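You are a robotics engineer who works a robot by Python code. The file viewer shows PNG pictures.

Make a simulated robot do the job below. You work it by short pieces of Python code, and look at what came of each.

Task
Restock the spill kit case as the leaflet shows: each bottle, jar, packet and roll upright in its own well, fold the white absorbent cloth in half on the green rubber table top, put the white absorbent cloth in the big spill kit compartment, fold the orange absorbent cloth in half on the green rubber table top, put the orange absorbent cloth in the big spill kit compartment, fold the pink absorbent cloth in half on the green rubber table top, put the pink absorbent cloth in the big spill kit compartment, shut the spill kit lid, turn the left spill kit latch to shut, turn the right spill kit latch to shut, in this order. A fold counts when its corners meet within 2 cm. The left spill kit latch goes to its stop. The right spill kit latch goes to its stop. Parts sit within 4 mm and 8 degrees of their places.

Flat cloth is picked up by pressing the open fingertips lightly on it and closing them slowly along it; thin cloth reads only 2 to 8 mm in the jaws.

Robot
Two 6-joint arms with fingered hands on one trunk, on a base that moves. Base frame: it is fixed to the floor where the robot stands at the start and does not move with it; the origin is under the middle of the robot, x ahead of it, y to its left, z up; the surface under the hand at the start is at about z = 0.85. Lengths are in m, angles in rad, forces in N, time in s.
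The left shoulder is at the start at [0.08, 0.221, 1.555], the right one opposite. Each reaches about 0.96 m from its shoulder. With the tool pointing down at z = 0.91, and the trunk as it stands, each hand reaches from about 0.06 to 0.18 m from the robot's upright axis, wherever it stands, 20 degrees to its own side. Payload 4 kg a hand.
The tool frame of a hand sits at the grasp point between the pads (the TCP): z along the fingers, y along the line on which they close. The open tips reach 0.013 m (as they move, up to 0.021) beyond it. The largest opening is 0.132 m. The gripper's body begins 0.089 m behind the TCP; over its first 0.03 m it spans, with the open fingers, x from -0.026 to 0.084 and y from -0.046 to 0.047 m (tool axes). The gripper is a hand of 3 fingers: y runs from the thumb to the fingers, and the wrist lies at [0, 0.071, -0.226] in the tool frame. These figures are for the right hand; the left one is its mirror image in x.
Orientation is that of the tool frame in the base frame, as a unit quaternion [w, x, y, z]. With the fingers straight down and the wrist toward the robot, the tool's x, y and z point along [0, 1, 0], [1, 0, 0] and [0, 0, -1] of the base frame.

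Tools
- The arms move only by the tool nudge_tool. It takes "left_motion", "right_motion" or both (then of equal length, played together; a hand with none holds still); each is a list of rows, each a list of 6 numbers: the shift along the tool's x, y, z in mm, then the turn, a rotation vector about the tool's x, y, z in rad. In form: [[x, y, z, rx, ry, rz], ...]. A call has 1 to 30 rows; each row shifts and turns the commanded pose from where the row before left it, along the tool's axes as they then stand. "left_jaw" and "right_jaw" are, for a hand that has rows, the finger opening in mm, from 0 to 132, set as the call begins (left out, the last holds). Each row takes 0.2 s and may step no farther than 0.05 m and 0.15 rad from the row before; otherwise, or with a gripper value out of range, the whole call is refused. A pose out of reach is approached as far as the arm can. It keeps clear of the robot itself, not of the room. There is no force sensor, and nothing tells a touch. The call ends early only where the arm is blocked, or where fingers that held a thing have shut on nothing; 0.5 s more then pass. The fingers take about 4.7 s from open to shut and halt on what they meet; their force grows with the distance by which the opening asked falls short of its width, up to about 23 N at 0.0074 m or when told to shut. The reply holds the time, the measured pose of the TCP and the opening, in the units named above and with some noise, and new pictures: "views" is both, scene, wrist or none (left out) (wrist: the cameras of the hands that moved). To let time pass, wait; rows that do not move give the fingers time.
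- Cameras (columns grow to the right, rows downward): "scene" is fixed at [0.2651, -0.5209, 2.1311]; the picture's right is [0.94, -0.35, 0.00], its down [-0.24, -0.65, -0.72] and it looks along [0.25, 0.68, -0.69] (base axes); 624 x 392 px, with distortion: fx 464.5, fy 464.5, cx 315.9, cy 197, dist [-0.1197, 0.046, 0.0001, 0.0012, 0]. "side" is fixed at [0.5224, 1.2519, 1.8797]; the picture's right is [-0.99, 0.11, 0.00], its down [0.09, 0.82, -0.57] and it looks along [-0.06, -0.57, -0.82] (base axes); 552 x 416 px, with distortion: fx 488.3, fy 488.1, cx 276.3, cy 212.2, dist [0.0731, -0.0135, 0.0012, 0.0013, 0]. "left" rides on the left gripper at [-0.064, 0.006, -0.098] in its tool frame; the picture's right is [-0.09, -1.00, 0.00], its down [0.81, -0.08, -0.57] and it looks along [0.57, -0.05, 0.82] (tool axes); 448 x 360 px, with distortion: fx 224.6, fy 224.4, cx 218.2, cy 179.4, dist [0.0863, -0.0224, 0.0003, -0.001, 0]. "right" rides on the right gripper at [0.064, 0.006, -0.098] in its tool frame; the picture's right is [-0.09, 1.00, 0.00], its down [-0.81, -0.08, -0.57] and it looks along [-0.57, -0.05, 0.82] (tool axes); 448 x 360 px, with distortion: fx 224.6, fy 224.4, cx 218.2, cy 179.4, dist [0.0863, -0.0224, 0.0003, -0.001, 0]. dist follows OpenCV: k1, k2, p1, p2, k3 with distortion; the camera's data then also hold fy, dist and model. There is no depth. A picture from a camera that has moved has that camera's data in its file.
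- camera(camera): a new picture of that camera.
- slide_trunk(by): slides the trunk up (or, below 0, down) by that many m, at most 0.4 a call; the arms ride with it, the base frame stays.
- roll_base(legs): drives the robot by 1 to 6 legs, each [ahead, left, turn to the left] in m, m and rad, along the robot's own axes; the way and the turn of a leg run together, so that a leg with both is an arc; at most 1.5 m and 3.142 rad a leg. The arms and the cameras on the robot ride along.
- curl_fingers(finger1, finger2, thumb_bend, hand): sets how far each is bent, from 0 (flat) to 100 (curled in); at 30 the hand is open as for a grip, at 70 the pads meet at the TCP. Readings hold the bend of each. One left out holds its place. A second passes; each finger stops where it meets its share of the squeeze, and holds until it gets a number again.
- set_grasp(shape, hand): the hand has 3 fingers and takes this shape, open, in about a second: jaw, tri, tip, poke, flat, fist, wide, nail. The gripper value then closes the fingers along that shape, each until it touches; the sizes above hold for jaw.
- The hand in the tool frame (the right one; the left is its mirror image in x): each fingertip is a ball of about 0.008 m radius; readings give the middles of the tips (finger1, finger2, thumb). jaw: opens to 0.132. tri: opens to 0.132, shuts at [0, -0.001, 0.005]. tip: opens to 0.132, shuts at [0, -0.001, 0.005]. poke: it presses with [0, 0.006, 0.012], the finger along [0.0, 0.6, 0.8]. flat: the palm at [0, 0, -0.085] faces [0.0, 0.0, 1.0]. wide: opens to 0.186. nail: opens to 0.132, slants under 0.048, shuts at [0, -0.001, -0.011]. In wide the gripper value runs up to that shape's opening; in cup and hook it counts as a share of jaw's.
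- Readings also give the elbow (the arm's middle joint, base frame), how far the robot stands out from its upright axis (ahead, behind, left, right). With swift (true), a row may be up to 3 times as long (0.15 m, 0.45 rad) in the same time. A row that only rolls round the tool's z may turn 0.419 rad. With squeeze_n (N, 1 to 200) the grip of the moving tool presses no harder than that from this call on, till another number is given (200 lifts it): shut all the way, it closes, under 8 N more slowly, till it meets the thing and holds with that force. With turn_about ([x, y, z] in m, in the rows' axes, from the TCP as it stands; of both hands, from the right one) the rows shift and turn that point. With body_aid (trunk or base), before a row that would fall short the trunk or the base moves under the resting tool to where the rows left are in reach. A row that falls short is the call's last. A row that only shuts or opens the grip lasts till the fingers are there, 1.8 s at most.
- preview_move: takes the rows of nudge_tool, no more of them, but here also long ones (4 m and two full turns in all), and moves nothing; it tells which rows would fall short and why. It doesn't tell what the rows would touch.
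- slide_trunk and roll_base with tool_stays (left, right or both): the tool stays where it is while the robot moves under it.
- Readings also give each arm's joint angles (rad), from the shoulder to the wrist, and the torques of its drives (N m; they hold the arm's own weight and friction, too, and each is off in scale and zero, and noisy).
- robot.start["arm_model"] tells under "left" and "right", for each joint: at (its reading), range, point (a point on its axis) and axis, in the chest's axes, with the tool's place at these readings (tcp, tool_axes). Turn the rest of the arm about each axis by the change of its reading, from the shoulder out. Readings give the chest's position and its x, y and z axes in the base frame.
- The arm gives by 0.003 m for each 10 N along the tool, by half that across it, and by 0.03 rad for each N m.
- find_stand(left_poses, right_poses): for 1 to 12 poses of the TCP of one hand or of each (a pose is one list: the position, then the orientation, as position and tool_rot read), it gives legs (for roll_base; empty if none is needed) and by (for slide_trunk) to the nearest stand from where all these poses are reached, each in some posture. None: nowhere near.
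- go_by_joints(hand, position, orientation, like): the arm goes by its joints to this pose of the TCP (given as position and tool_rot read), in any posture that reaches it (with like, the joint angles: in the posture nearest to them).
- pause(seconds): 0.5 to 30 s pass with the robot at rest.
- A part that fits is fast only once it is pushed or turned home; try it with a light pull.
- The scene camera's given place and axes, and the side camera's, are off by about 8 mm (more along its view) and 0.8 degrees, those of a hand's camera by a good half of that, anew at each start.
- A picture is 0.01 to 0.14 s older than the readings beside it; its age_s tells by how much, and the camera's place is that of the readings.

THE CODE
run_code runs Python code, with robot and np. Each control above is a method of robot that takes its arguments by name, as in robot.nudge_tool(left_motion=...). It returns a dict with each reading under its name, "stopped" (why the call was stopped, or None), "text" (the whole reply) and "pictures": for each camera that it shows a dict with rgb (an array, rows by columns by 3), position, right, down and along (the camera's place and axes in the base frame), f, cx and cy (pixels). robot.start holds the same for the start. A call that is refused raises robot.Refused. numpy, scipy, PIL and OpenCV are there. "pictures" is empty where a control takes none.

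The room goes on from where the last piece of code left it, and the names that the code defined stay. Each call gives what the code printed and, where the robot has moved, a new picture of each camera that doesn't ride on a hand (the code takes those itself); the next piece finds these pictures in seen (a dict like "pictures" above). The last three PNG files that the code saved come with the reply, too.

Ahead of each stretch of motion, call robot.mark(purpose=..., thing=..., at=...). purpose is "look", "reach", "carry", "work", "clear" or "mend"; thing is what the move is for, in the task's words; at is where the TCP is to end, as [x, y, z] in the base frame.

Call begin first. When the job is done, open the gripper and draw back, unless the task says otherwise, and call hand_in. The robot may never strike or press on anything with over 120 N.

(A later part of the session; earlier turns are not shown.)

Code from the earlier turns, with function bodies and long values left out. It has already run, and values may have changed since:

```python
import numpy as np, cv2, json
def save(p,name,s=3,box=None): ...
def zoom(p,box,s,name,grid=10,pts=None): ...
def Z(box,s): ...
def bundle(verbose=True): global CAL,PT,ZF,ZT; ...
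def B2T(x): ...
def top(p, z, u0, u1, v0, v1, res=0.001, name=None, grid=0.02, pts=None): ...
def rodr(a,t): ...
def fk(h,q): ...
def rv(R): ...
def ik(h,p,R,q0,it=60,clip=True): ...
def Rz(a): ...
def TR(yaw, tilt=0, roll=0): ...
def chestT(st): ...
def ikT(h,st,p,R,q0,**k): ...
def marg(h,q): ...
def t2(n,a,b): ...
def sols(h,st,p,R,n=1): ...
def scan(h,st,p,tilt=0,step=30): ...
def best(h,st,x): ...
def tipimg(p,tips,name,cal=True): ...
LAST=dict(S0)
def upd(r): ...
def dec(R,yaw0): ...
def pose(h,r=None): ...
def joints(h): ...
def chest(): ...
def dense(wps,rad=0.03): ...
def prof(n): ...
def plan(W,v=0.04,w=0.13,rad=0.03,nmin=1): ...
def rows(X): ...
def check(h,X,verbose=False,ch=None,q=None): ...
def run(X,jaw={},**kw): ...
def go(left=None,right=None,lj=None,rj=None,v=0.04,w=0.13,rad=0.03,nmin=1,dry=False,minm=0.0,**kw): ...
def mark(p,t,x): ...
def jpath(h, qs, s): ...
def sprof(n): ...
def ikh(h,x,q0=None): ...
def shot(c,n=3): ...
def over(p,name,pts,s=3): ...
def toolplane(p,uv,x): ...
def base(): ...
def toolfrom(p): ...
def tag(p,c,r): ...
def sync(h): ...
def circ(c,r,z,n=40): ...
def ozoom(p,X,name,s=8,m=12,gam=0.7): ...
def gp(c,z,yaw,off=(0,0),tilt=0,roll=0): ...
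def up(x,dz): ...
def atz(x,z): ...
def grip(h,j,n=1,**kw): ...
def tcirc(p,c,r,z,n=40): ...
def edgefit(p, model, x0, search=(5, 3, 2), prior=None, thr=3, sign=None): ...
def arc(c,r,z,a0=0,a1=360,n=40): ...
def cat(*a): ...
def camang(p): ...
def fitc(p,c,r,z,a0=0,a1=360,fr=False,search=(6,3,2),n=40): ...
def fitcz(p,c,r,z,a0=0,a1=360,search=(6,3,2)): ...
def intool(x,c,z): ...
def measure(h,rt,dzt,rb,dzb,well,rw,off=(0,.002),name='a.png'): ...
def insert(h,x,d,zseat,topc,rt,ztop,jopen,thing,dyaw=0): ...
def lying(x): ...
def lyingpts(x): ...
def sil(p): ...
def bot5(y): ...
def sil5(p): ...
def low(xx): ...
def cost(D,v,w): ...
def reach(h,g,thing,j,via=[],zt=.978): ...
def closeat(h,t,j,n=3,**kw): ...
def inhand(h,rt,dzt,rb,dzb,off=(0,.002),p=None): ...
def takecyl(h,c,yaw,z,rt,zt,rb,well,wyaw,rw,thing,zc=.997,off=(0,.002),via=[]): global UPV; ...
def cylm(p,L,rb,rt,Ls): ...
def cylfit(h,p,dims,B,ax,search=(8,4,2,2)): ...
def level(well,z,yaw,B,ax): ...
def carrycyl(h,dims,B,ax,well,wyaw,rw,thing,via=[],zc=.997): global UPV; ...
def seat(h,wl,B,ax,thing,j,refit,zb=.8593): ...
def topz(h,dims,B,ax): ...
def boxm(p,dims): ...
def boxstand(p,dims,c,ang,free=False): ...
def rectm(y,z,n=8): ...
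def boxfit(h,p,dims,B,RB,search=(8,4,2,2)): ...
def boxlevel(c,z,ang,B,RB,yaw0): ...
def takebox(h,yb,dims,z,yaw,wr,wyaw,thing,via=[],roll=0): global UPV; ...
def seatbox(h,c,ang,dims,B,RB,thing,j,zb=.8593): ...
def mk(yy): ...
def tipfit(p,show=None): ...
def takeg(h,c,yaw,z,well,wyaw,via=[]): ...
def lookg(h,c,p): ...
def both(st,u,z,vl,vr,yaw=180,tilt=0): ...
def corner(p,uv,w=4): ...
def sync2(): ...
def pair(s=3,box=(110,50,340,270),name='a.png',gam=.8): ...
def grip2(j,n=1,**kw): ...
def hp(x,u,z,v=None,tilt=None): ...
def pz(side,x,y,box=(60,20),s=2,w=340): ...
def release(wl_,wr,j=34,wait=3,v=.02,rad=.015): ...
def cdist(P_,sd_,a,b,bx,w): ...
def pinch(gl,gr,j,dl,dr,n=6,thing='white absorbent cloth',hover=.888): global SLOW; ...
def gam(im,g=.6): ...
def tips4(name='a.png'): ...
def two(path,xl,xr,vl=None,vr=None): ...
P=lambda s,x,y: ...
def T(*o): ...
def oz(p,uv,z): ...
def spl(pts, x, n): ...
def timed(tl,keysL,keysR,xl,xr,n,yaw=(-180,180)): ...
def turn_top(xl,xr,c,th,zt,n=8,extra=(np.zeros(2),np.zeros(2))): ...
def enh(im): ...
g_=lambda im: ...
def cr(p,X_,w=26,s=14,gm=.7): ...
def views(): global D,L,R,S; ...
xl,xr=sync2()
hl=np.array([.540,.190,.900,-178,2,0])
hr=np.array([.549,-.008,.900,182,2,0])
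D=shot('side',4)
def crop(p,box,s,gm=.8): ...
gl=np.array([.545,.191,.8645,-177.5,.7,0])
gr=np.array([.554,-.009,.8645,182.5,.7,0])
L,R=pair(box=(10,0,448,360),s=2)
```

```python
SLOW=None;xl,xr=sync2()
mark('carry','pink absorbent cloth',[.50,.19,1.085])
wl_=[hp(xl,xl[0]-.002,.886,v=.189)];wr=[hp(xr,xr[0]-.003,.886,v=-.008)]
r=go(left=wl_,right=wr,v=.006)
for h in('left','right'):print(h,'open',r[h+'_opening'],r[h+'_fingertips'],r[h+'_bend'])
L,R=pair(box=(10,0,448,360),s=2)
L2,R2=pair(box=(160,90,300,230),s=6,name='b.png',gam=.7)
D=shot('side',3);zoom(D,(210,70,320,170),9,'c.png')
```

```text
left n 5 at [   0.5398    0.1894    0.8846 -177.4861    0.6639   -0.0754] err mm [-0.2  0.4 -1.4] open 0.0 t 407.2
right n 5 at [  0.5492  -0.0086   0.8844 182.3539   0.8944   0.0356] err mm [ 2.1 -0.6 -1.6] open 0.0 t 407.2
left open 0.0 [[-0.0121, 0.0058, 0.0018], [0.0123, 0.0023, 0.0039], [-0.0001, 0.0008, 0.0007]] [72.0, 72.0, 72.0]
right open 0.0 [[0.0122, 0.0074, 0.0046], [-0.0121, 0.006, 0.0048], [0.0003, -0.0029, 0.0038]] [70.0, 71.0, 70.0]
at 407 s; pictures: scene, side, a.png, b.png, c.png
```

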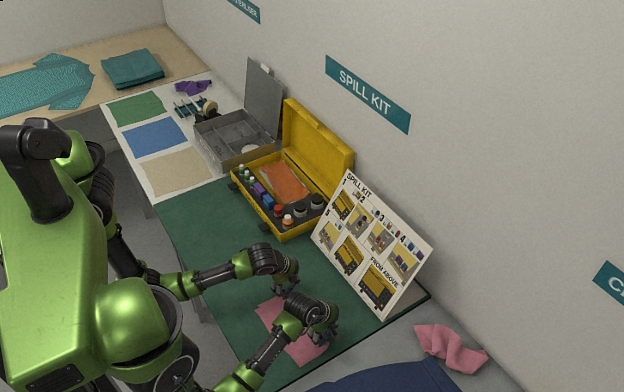

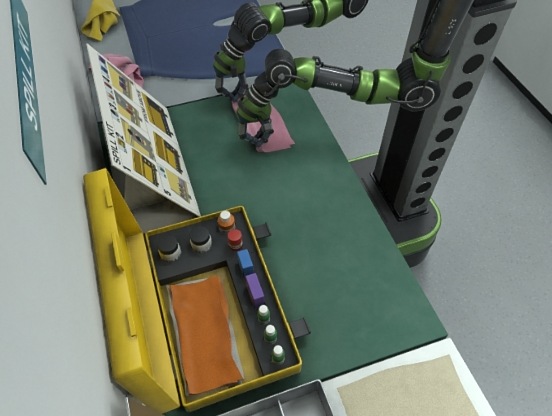

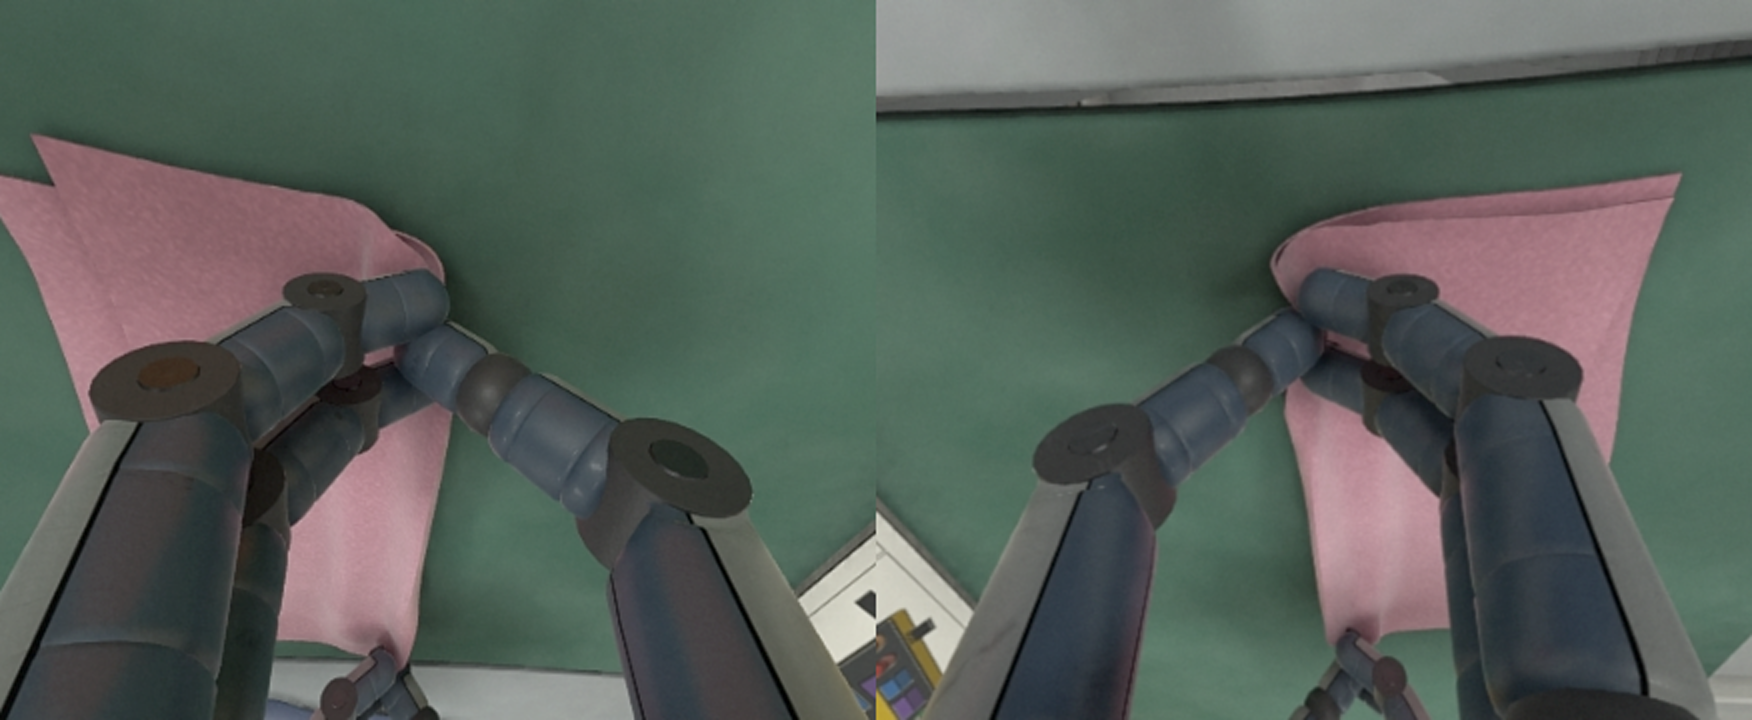

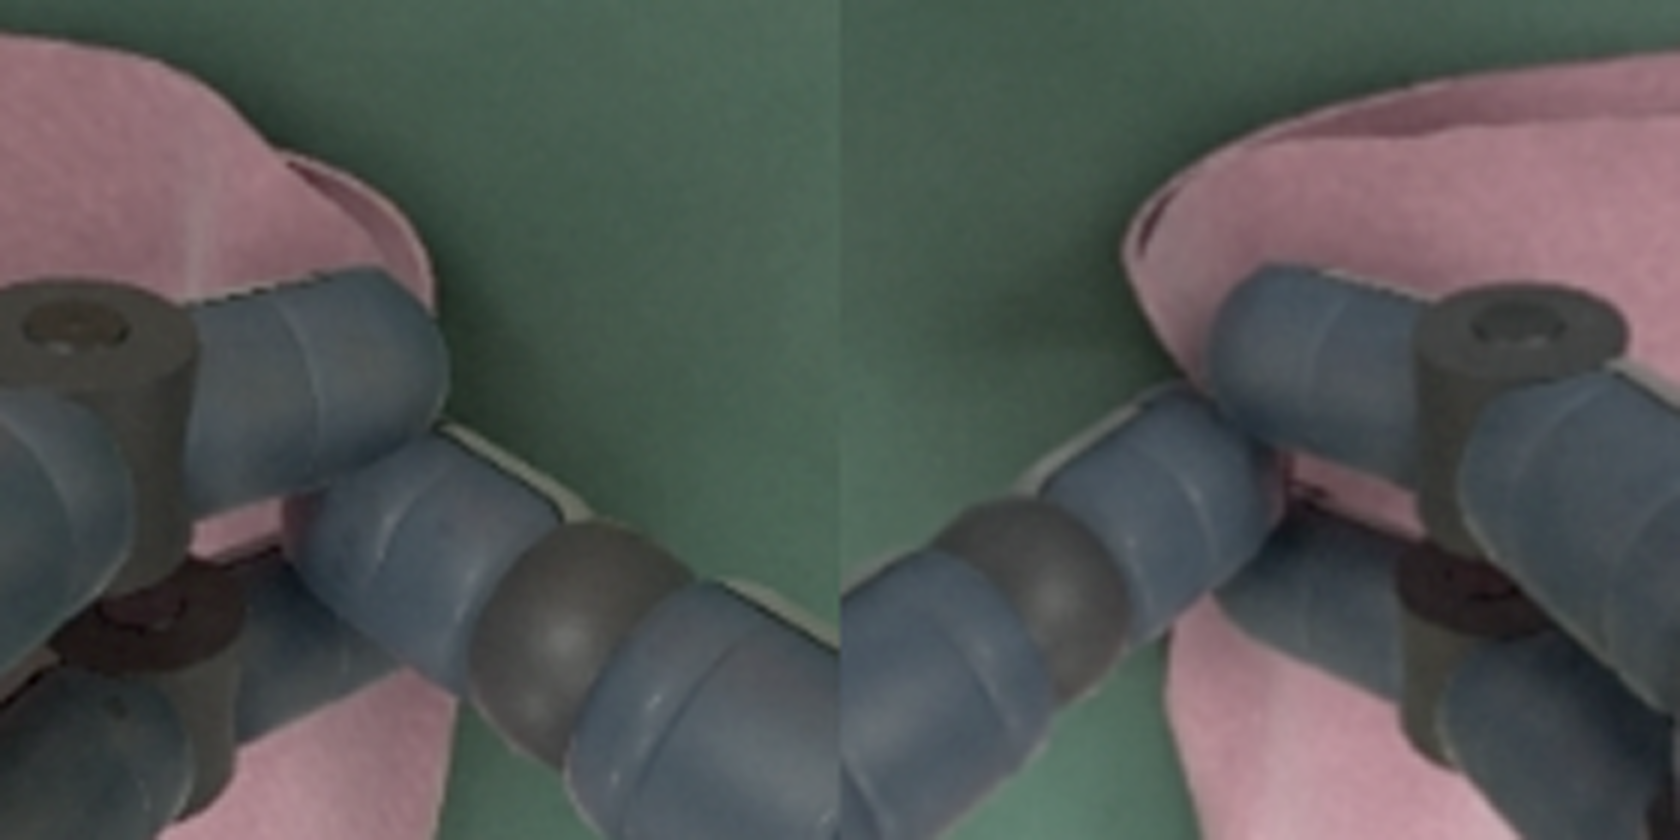

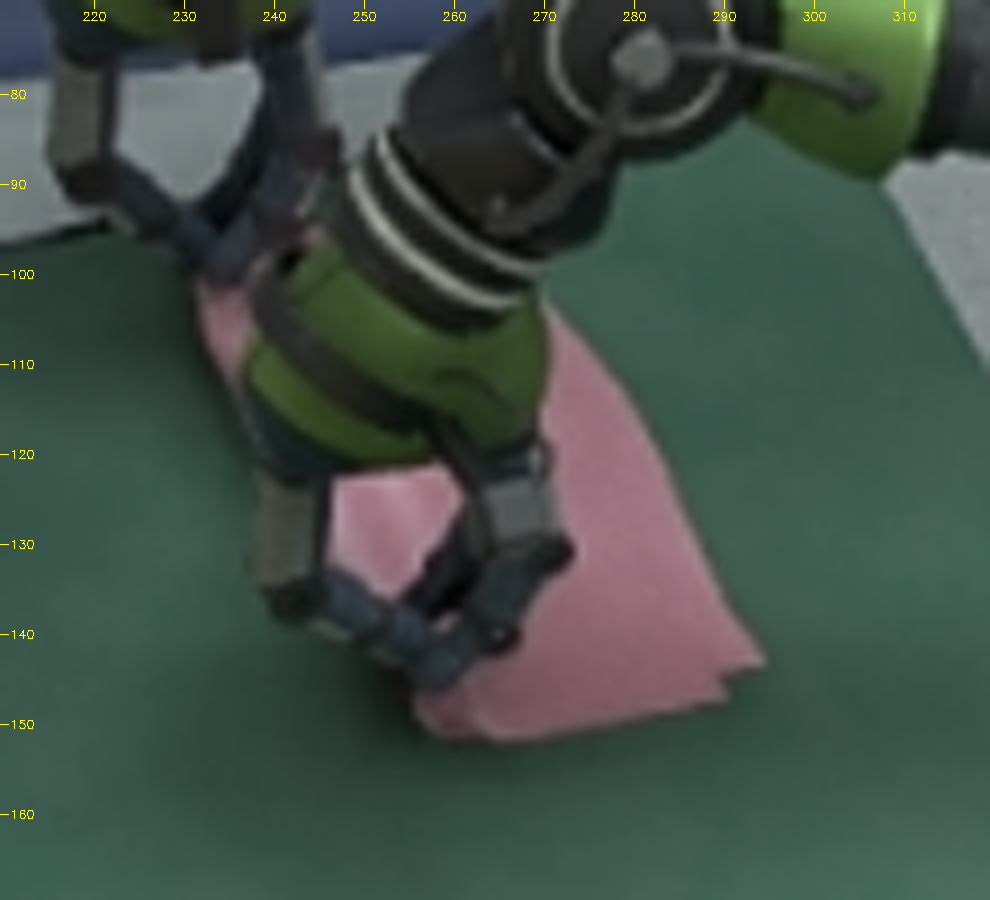

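```python
zd=Z((210,70),9)
print('L top',oz(L,P('L',31,133),.8555),oz(D,zd(728,697),.8555),'L bot',oz(D,zd(768,662),.852))
print('R bot',oz(R,P('R',1682,173),.852),'R top',oz(R,P('R',1674,198),.8555))
views()
```

```text
L top [0.4434 0.2186 0.8555] [0.4422 0.2206 0.8555] L bot [0.424  0.2077 0.852 ]
R bot [ 0.4441 -0.0377  0.852 ] R top [ 0.4459 -0.0324  0.8555]
at 407 s; pictures: c.png, b.png, a.png
```

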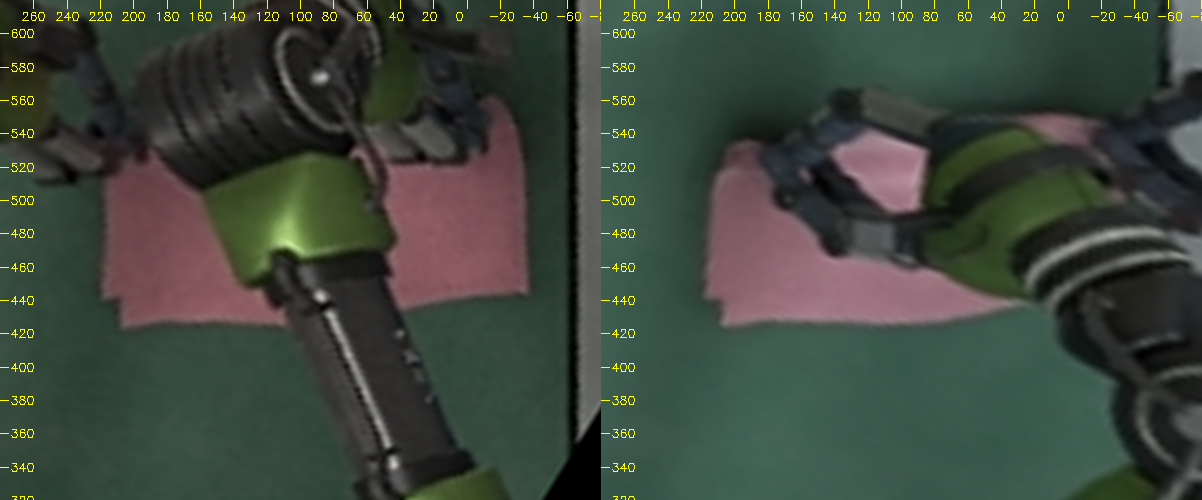

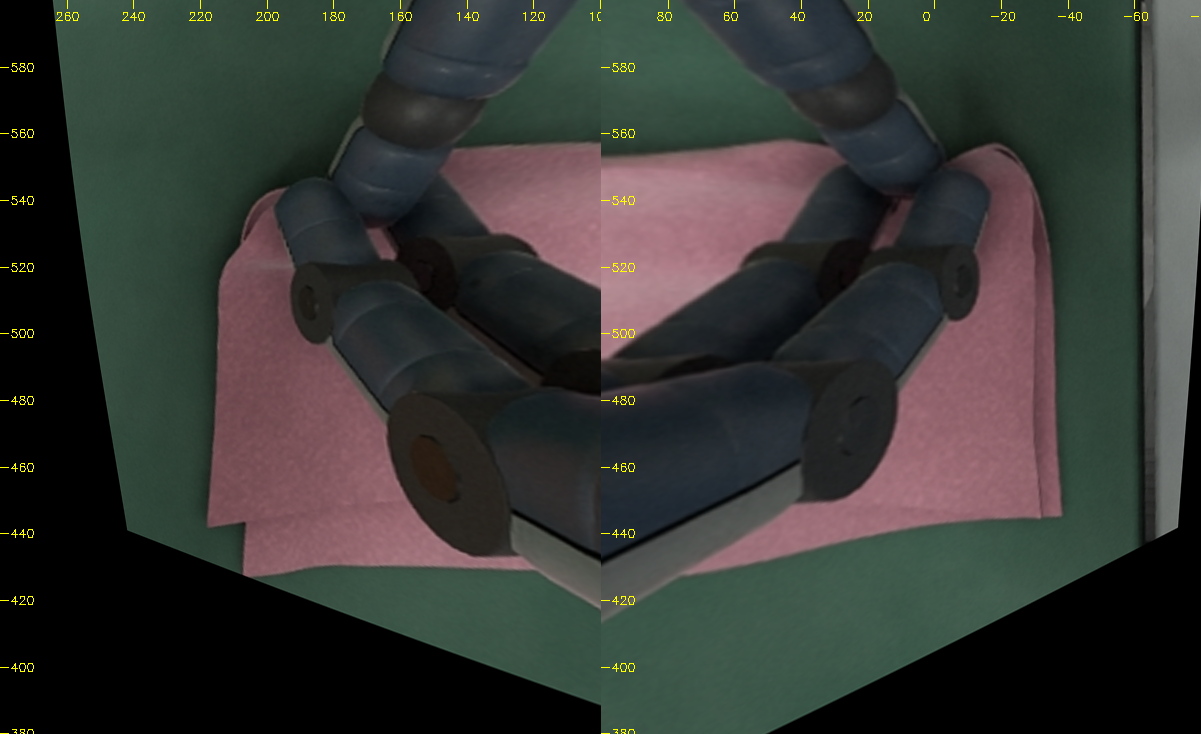

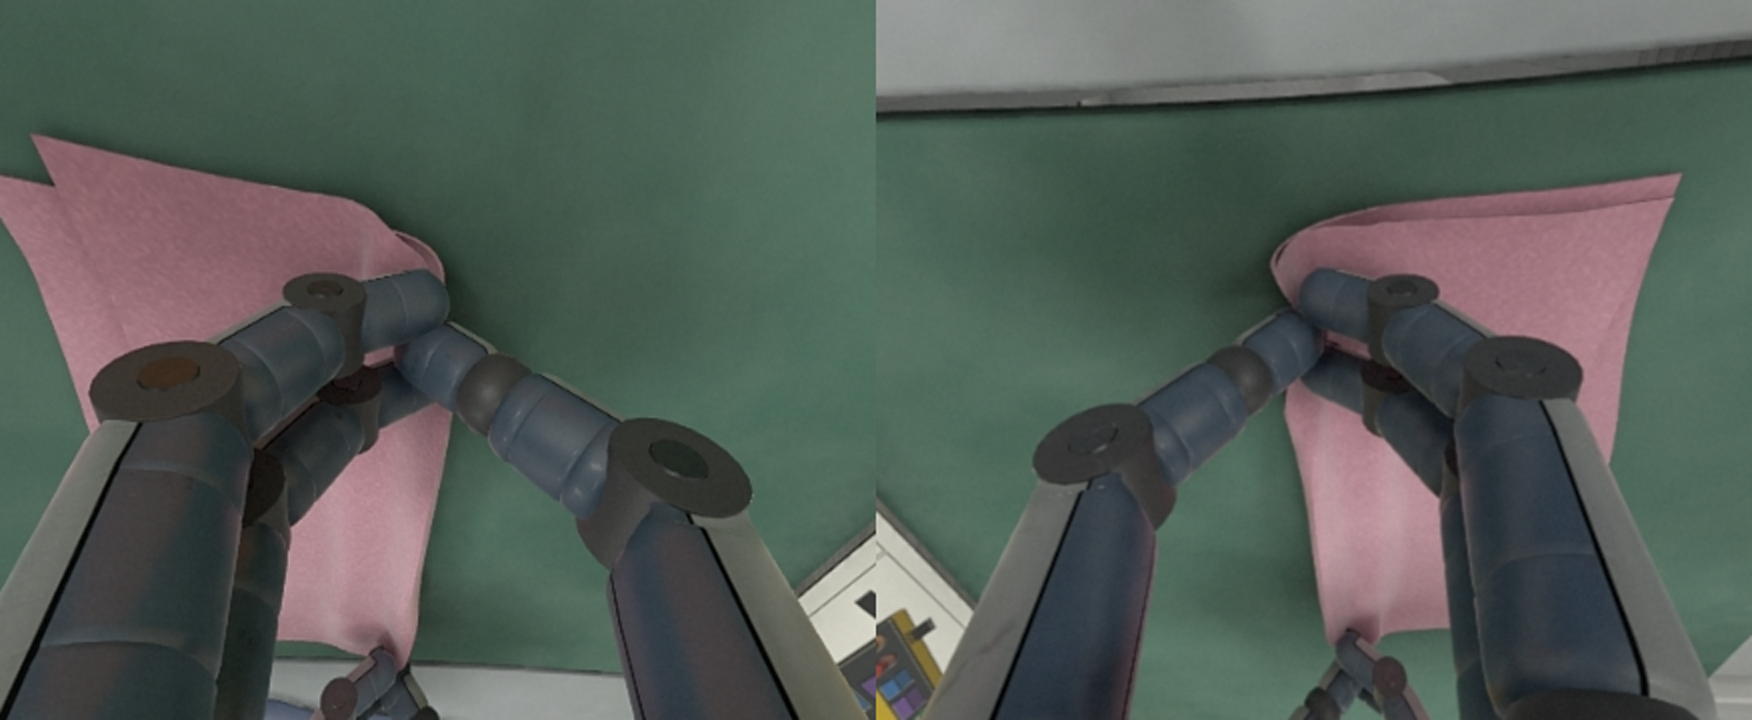

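```python
SLOW=None;xl,xr=sync2()
mark('mend','pink absorbent cloth',[.530,.19,.8675])
go(left=[hp(xl,.5425,.8665,tilt=3)],v=.007)
xl,xr=sync2()
X=plan({'left':[hp(xl,.530,.8678,v=.189,tilt=8)]},v=.003,nmin=6)
X['left']=np.vstack([X['left'][:1],X['left']])
run(X,{'left':32})
print(LAST['left_fingertips'])
views()
```

```text
left n 4 at [   0.5421    0.1889    0.867  -177.4847    2.773     0.041 ] err mm [-0.4 -1.   0.5] open 0.0 t 408.5
left n 7 at [   0.5311    0.1887    0.869  -177.4435    7.9392   -0.0076] err mm [ 1.1 -0.3  1.2] open 0.0314 t 411.0
[[-0.0127, 0.0226, 0.0055], [0.0116, 0.0234, 0.0049], [-0.0001, -0.025, 0.0038]]
at 411 s; pictures: scene, side, c.png, b.png, a.png
```

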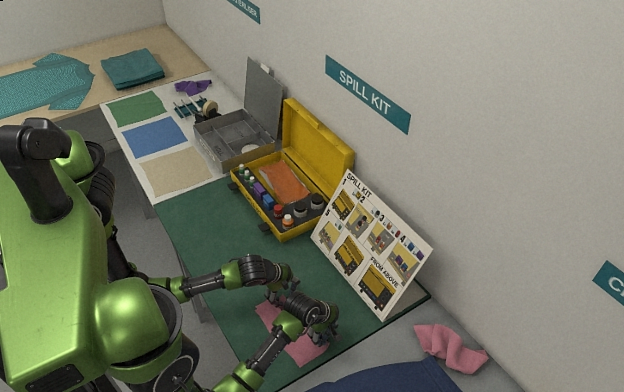

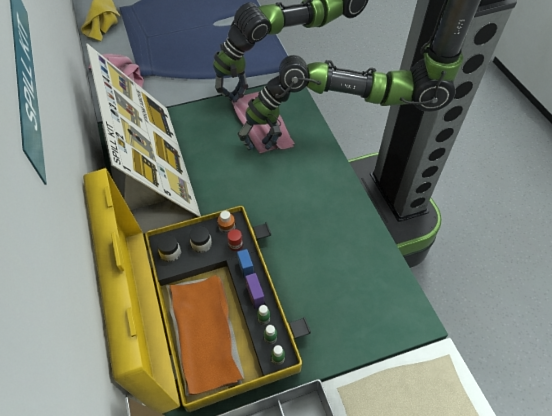

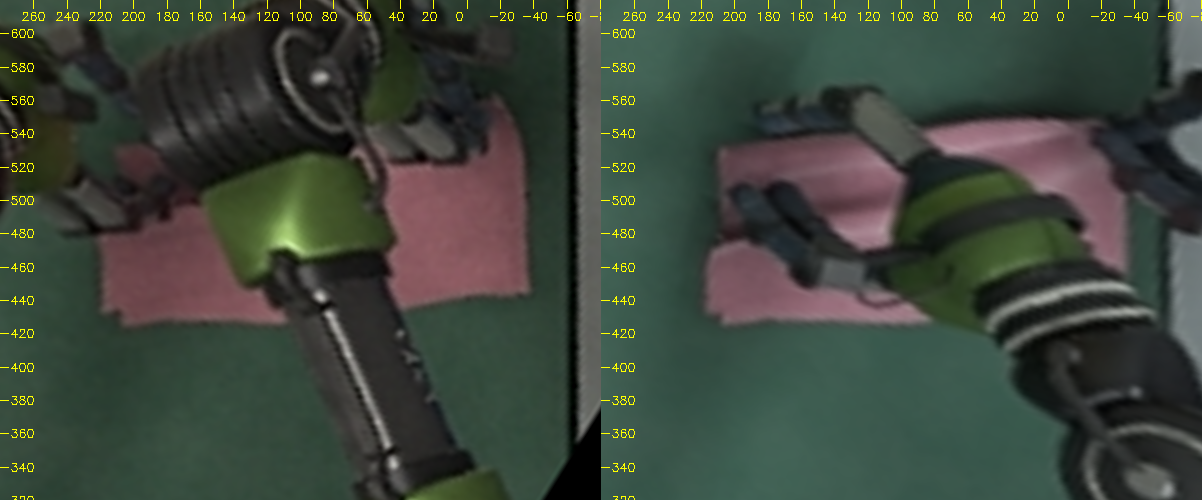

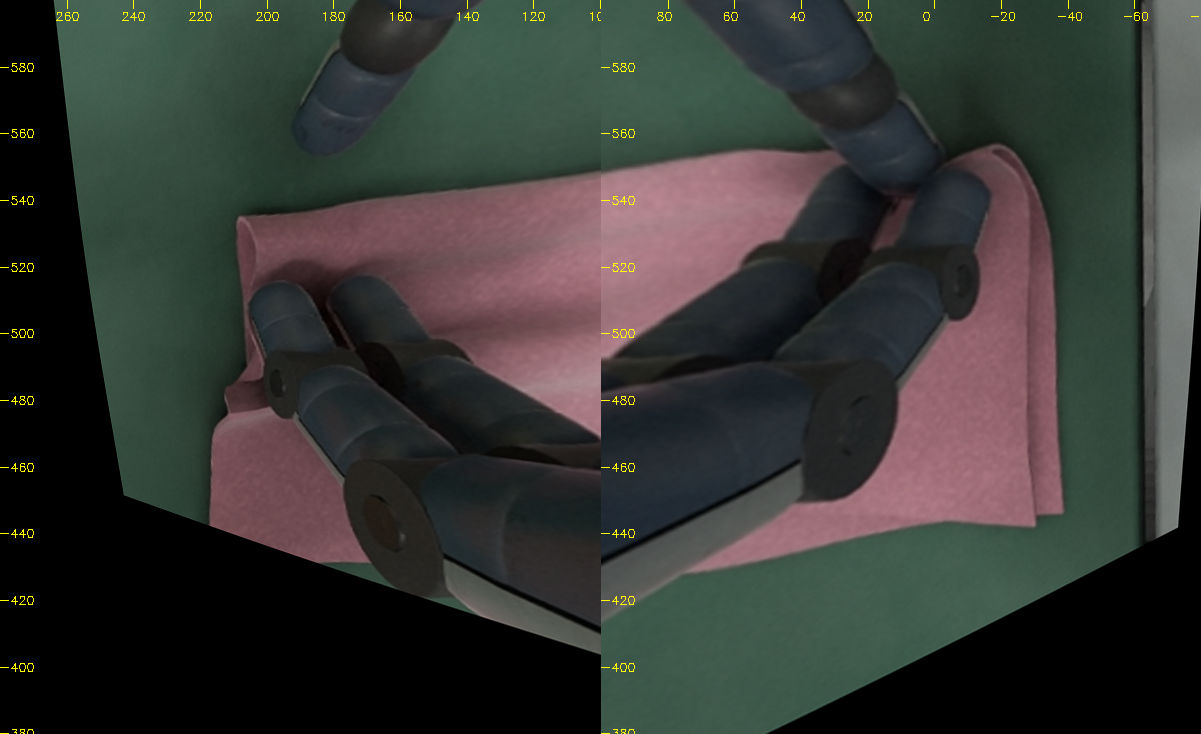

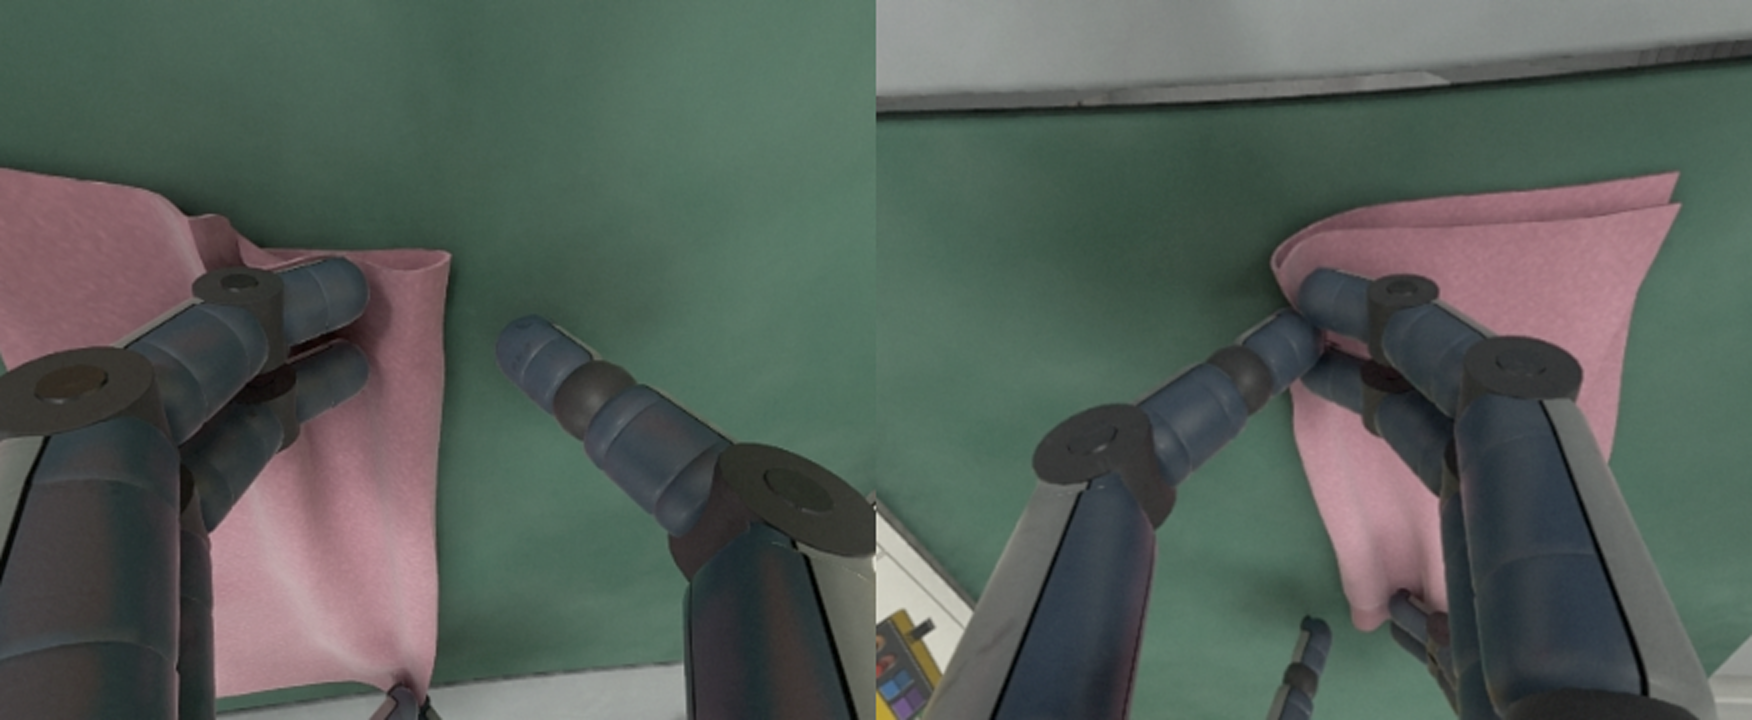

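```python
SLOW=None;xl,xr=sync2()
mark('mend','pink absorbent cloth',[.535,.189,.864])
X=plan({'left':[hp(xl,.5272,.8640,v=.1885,tilt=0)]},v=.003,nmin=3)
run(X,{'left':21})
xl,xr=sync2();print(xl,LAST['left_fingertips'])
L=shot('left',3);zoom(L,(140,90,300,240),6,'a.png')
top(L,ZT+.004,0.44,0.58,0.12,0.24,0.0002,'b.png')
```

```text
left n 4 at [   0.5261    0.1883    0.8652 -177.4858    0.0426   -0.3213] err mm [-1.1 -0.2  1.2] open 0.0202 t 412.8
[   0.5262    0.1887    0.8652 -177.4078   -0.041    -0.3814] [[-0.0116, 0.0172, 0.0053], [0.0114, 0.0171, 0.0047], [0.0005, -0.0187, 0.004]]
at 413 s; pictures: scene, side, a.png, b.png
```

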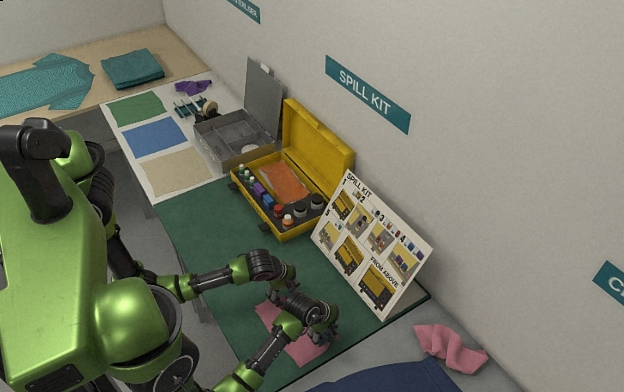

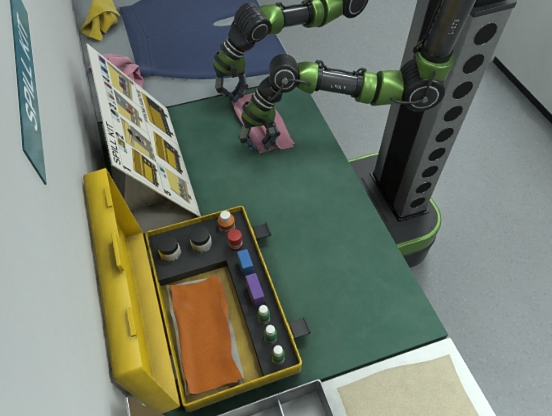

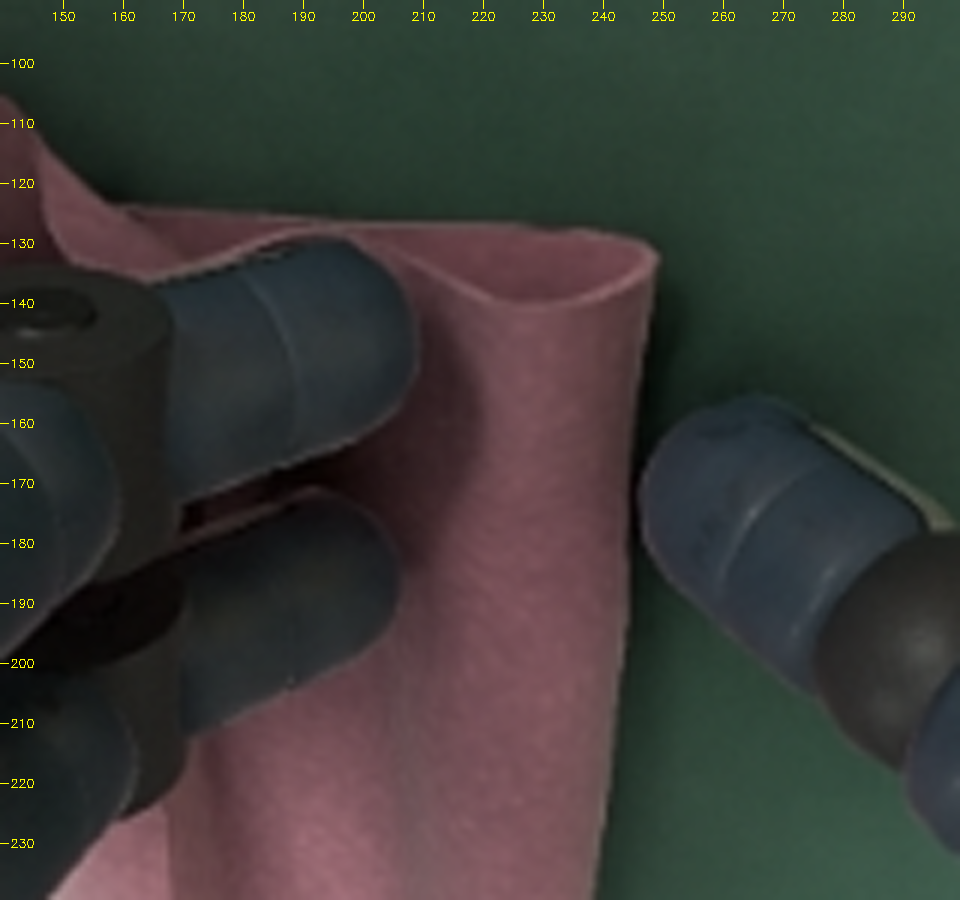

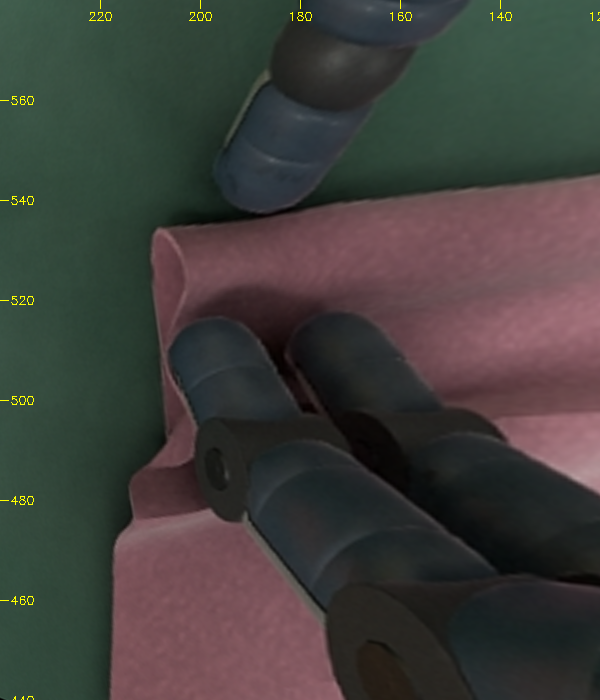

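```python
Xs=np.array([xl+[.008*s,0,-.0008*min(1,3*s),0,0,0] for s in np.linspace(0,1,4)])
r=upd(robot.nudge_tool(left_motion=rows(Xs)+[[0]*6]*4,left_jaw=0))
for h in('left','right'):print(h,'open',r[h+'_opening'],r[h+'_fingertips'],r[h+'_bend'])
print(r['stopped'],r['clock'],sync2())
views()
zoom(L,(140,90,300,240),6,'c.png')
```

```text
left open 0.0 [[-0.0118, 0.0123, 0.0035], [0.0119, 0.008, 0.0047], [-0.0005, -0.002, 0.0029]] [68.0, 70.0, 70.0]
right open 0.0 [[0.0122, 0.0074, 0.0046], [-0.0121, 0.006, 0.0048], [-0.0004, -0.0028, 0.0032]] [70.0, 71.0, 70.0]
None 414.4 (array([   0.534 ,    0.1885,    0.8648, -177.4307,   -0.1242,   -0.1851]), array([  0.5477,  -0.0082,   0.8844, 182.3385,   0.8911,  -0.1157]))
at 415 s; pictures: scene, side, b.png, a.png, c.png
```

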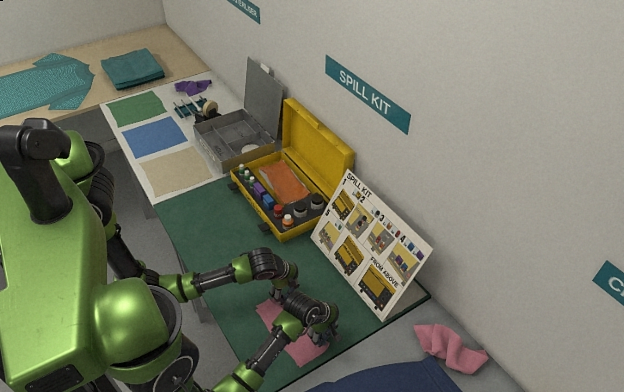

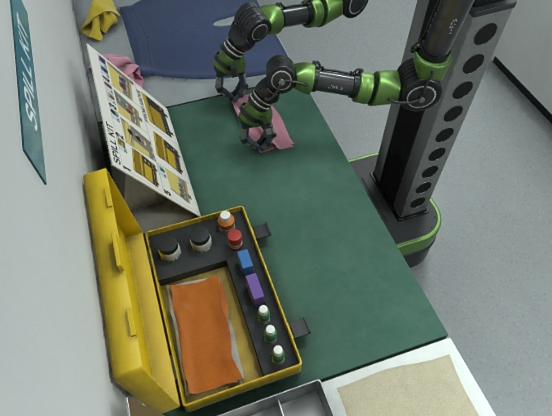

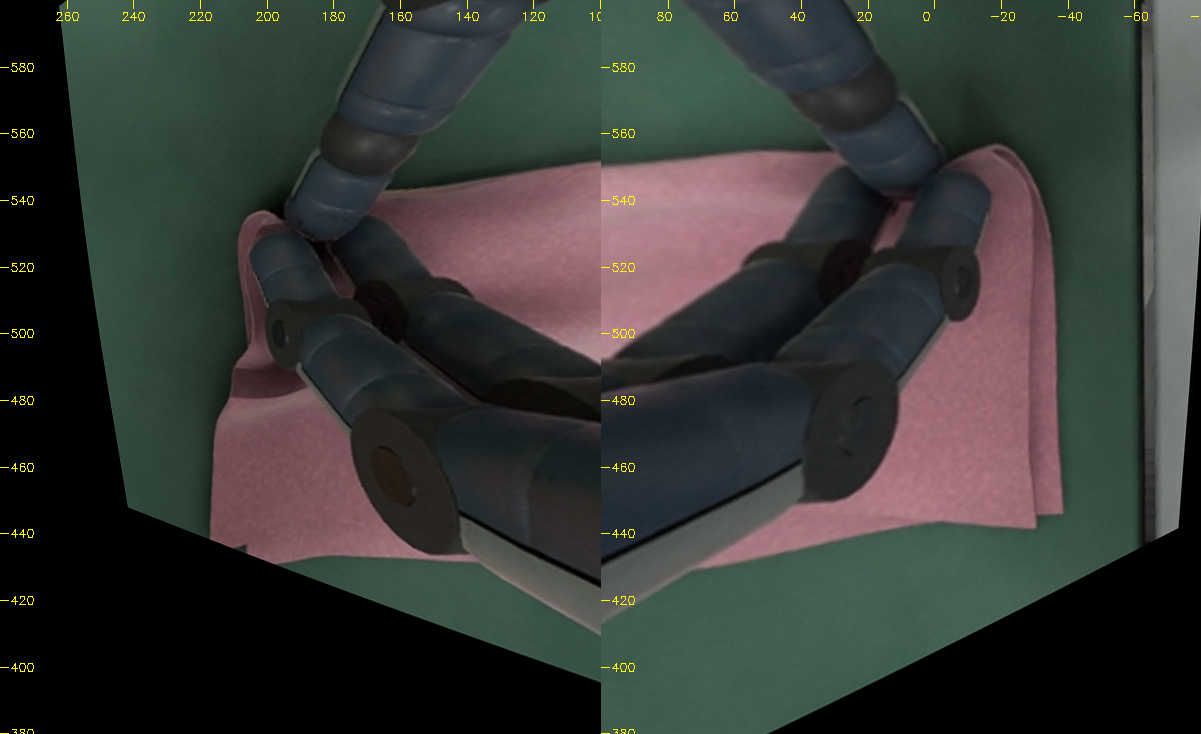

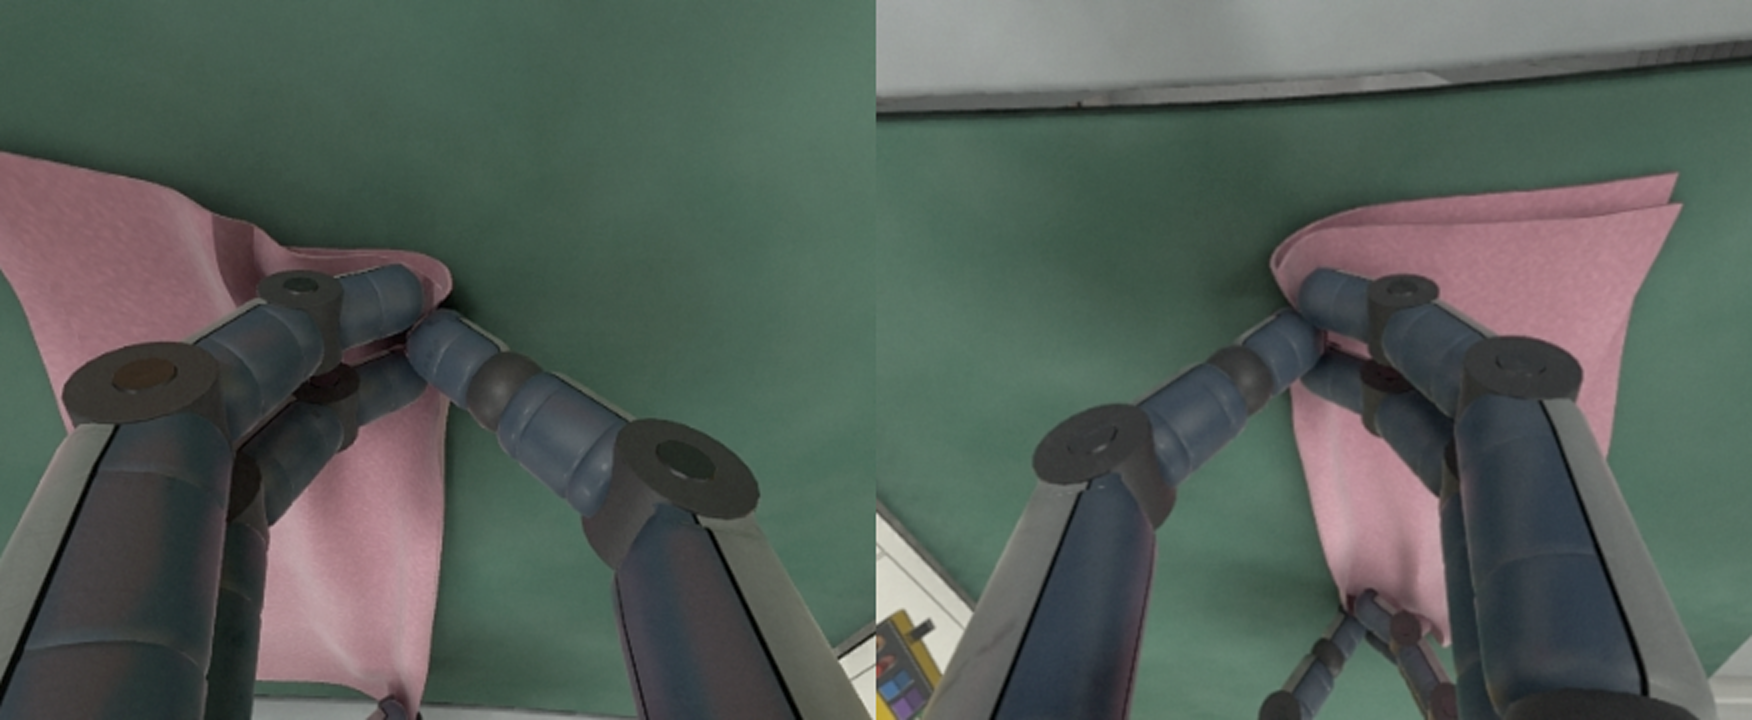

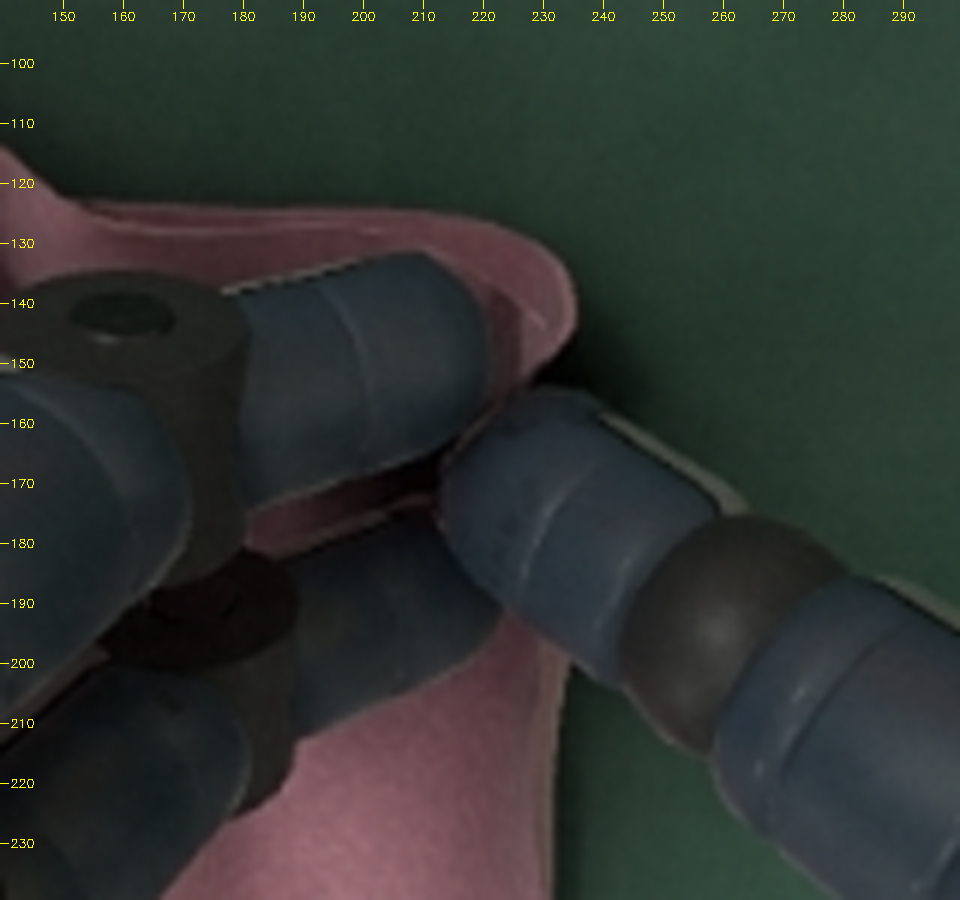

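```python
xl,xr=sync2();SLOW=None
mark('carry','pink absorbent cloth',[.50,.19,1.085])
r=go(left=[hp(xl,.534,.897,v=.188)],right=[hp(xr,.544,.897)],v=.008)
for h in('left','right'):print(h,'open',r[h+'_opening'],r[h+'_fingertips'],r[h+'_bend'])
views()
```

```text
left n 6 at [   0.534     0.1874    0.894  -177.3947    0.0215   -0.1607] err mm [ 0.  -0.6 -3. ] open 0.0 t 416.3
right n 6 at [  0.5459  -0.0086   0.8964 182.1932   0.8946   0.0344] err mm [ 1.9 -0.4 -0.6] open 0.0 t 416.3
left open 0.0 [[-0.0113, 0.0111, 0.0037], [0.012, 0.0072, 0.0049], [-0.0005, -0.002, 0.0029]] [69.0, 71.0, 70.0]
right open 0.0 [[0.0122, 0.0074, 0.0046], [-0.0121, 0.006, 0.0048], [-0.0004, -0.0028, 0.0032]] [70.0, 71.0, 70.0]
at 417 s; pictures: scene, side, c.png, b.png, a.png
```

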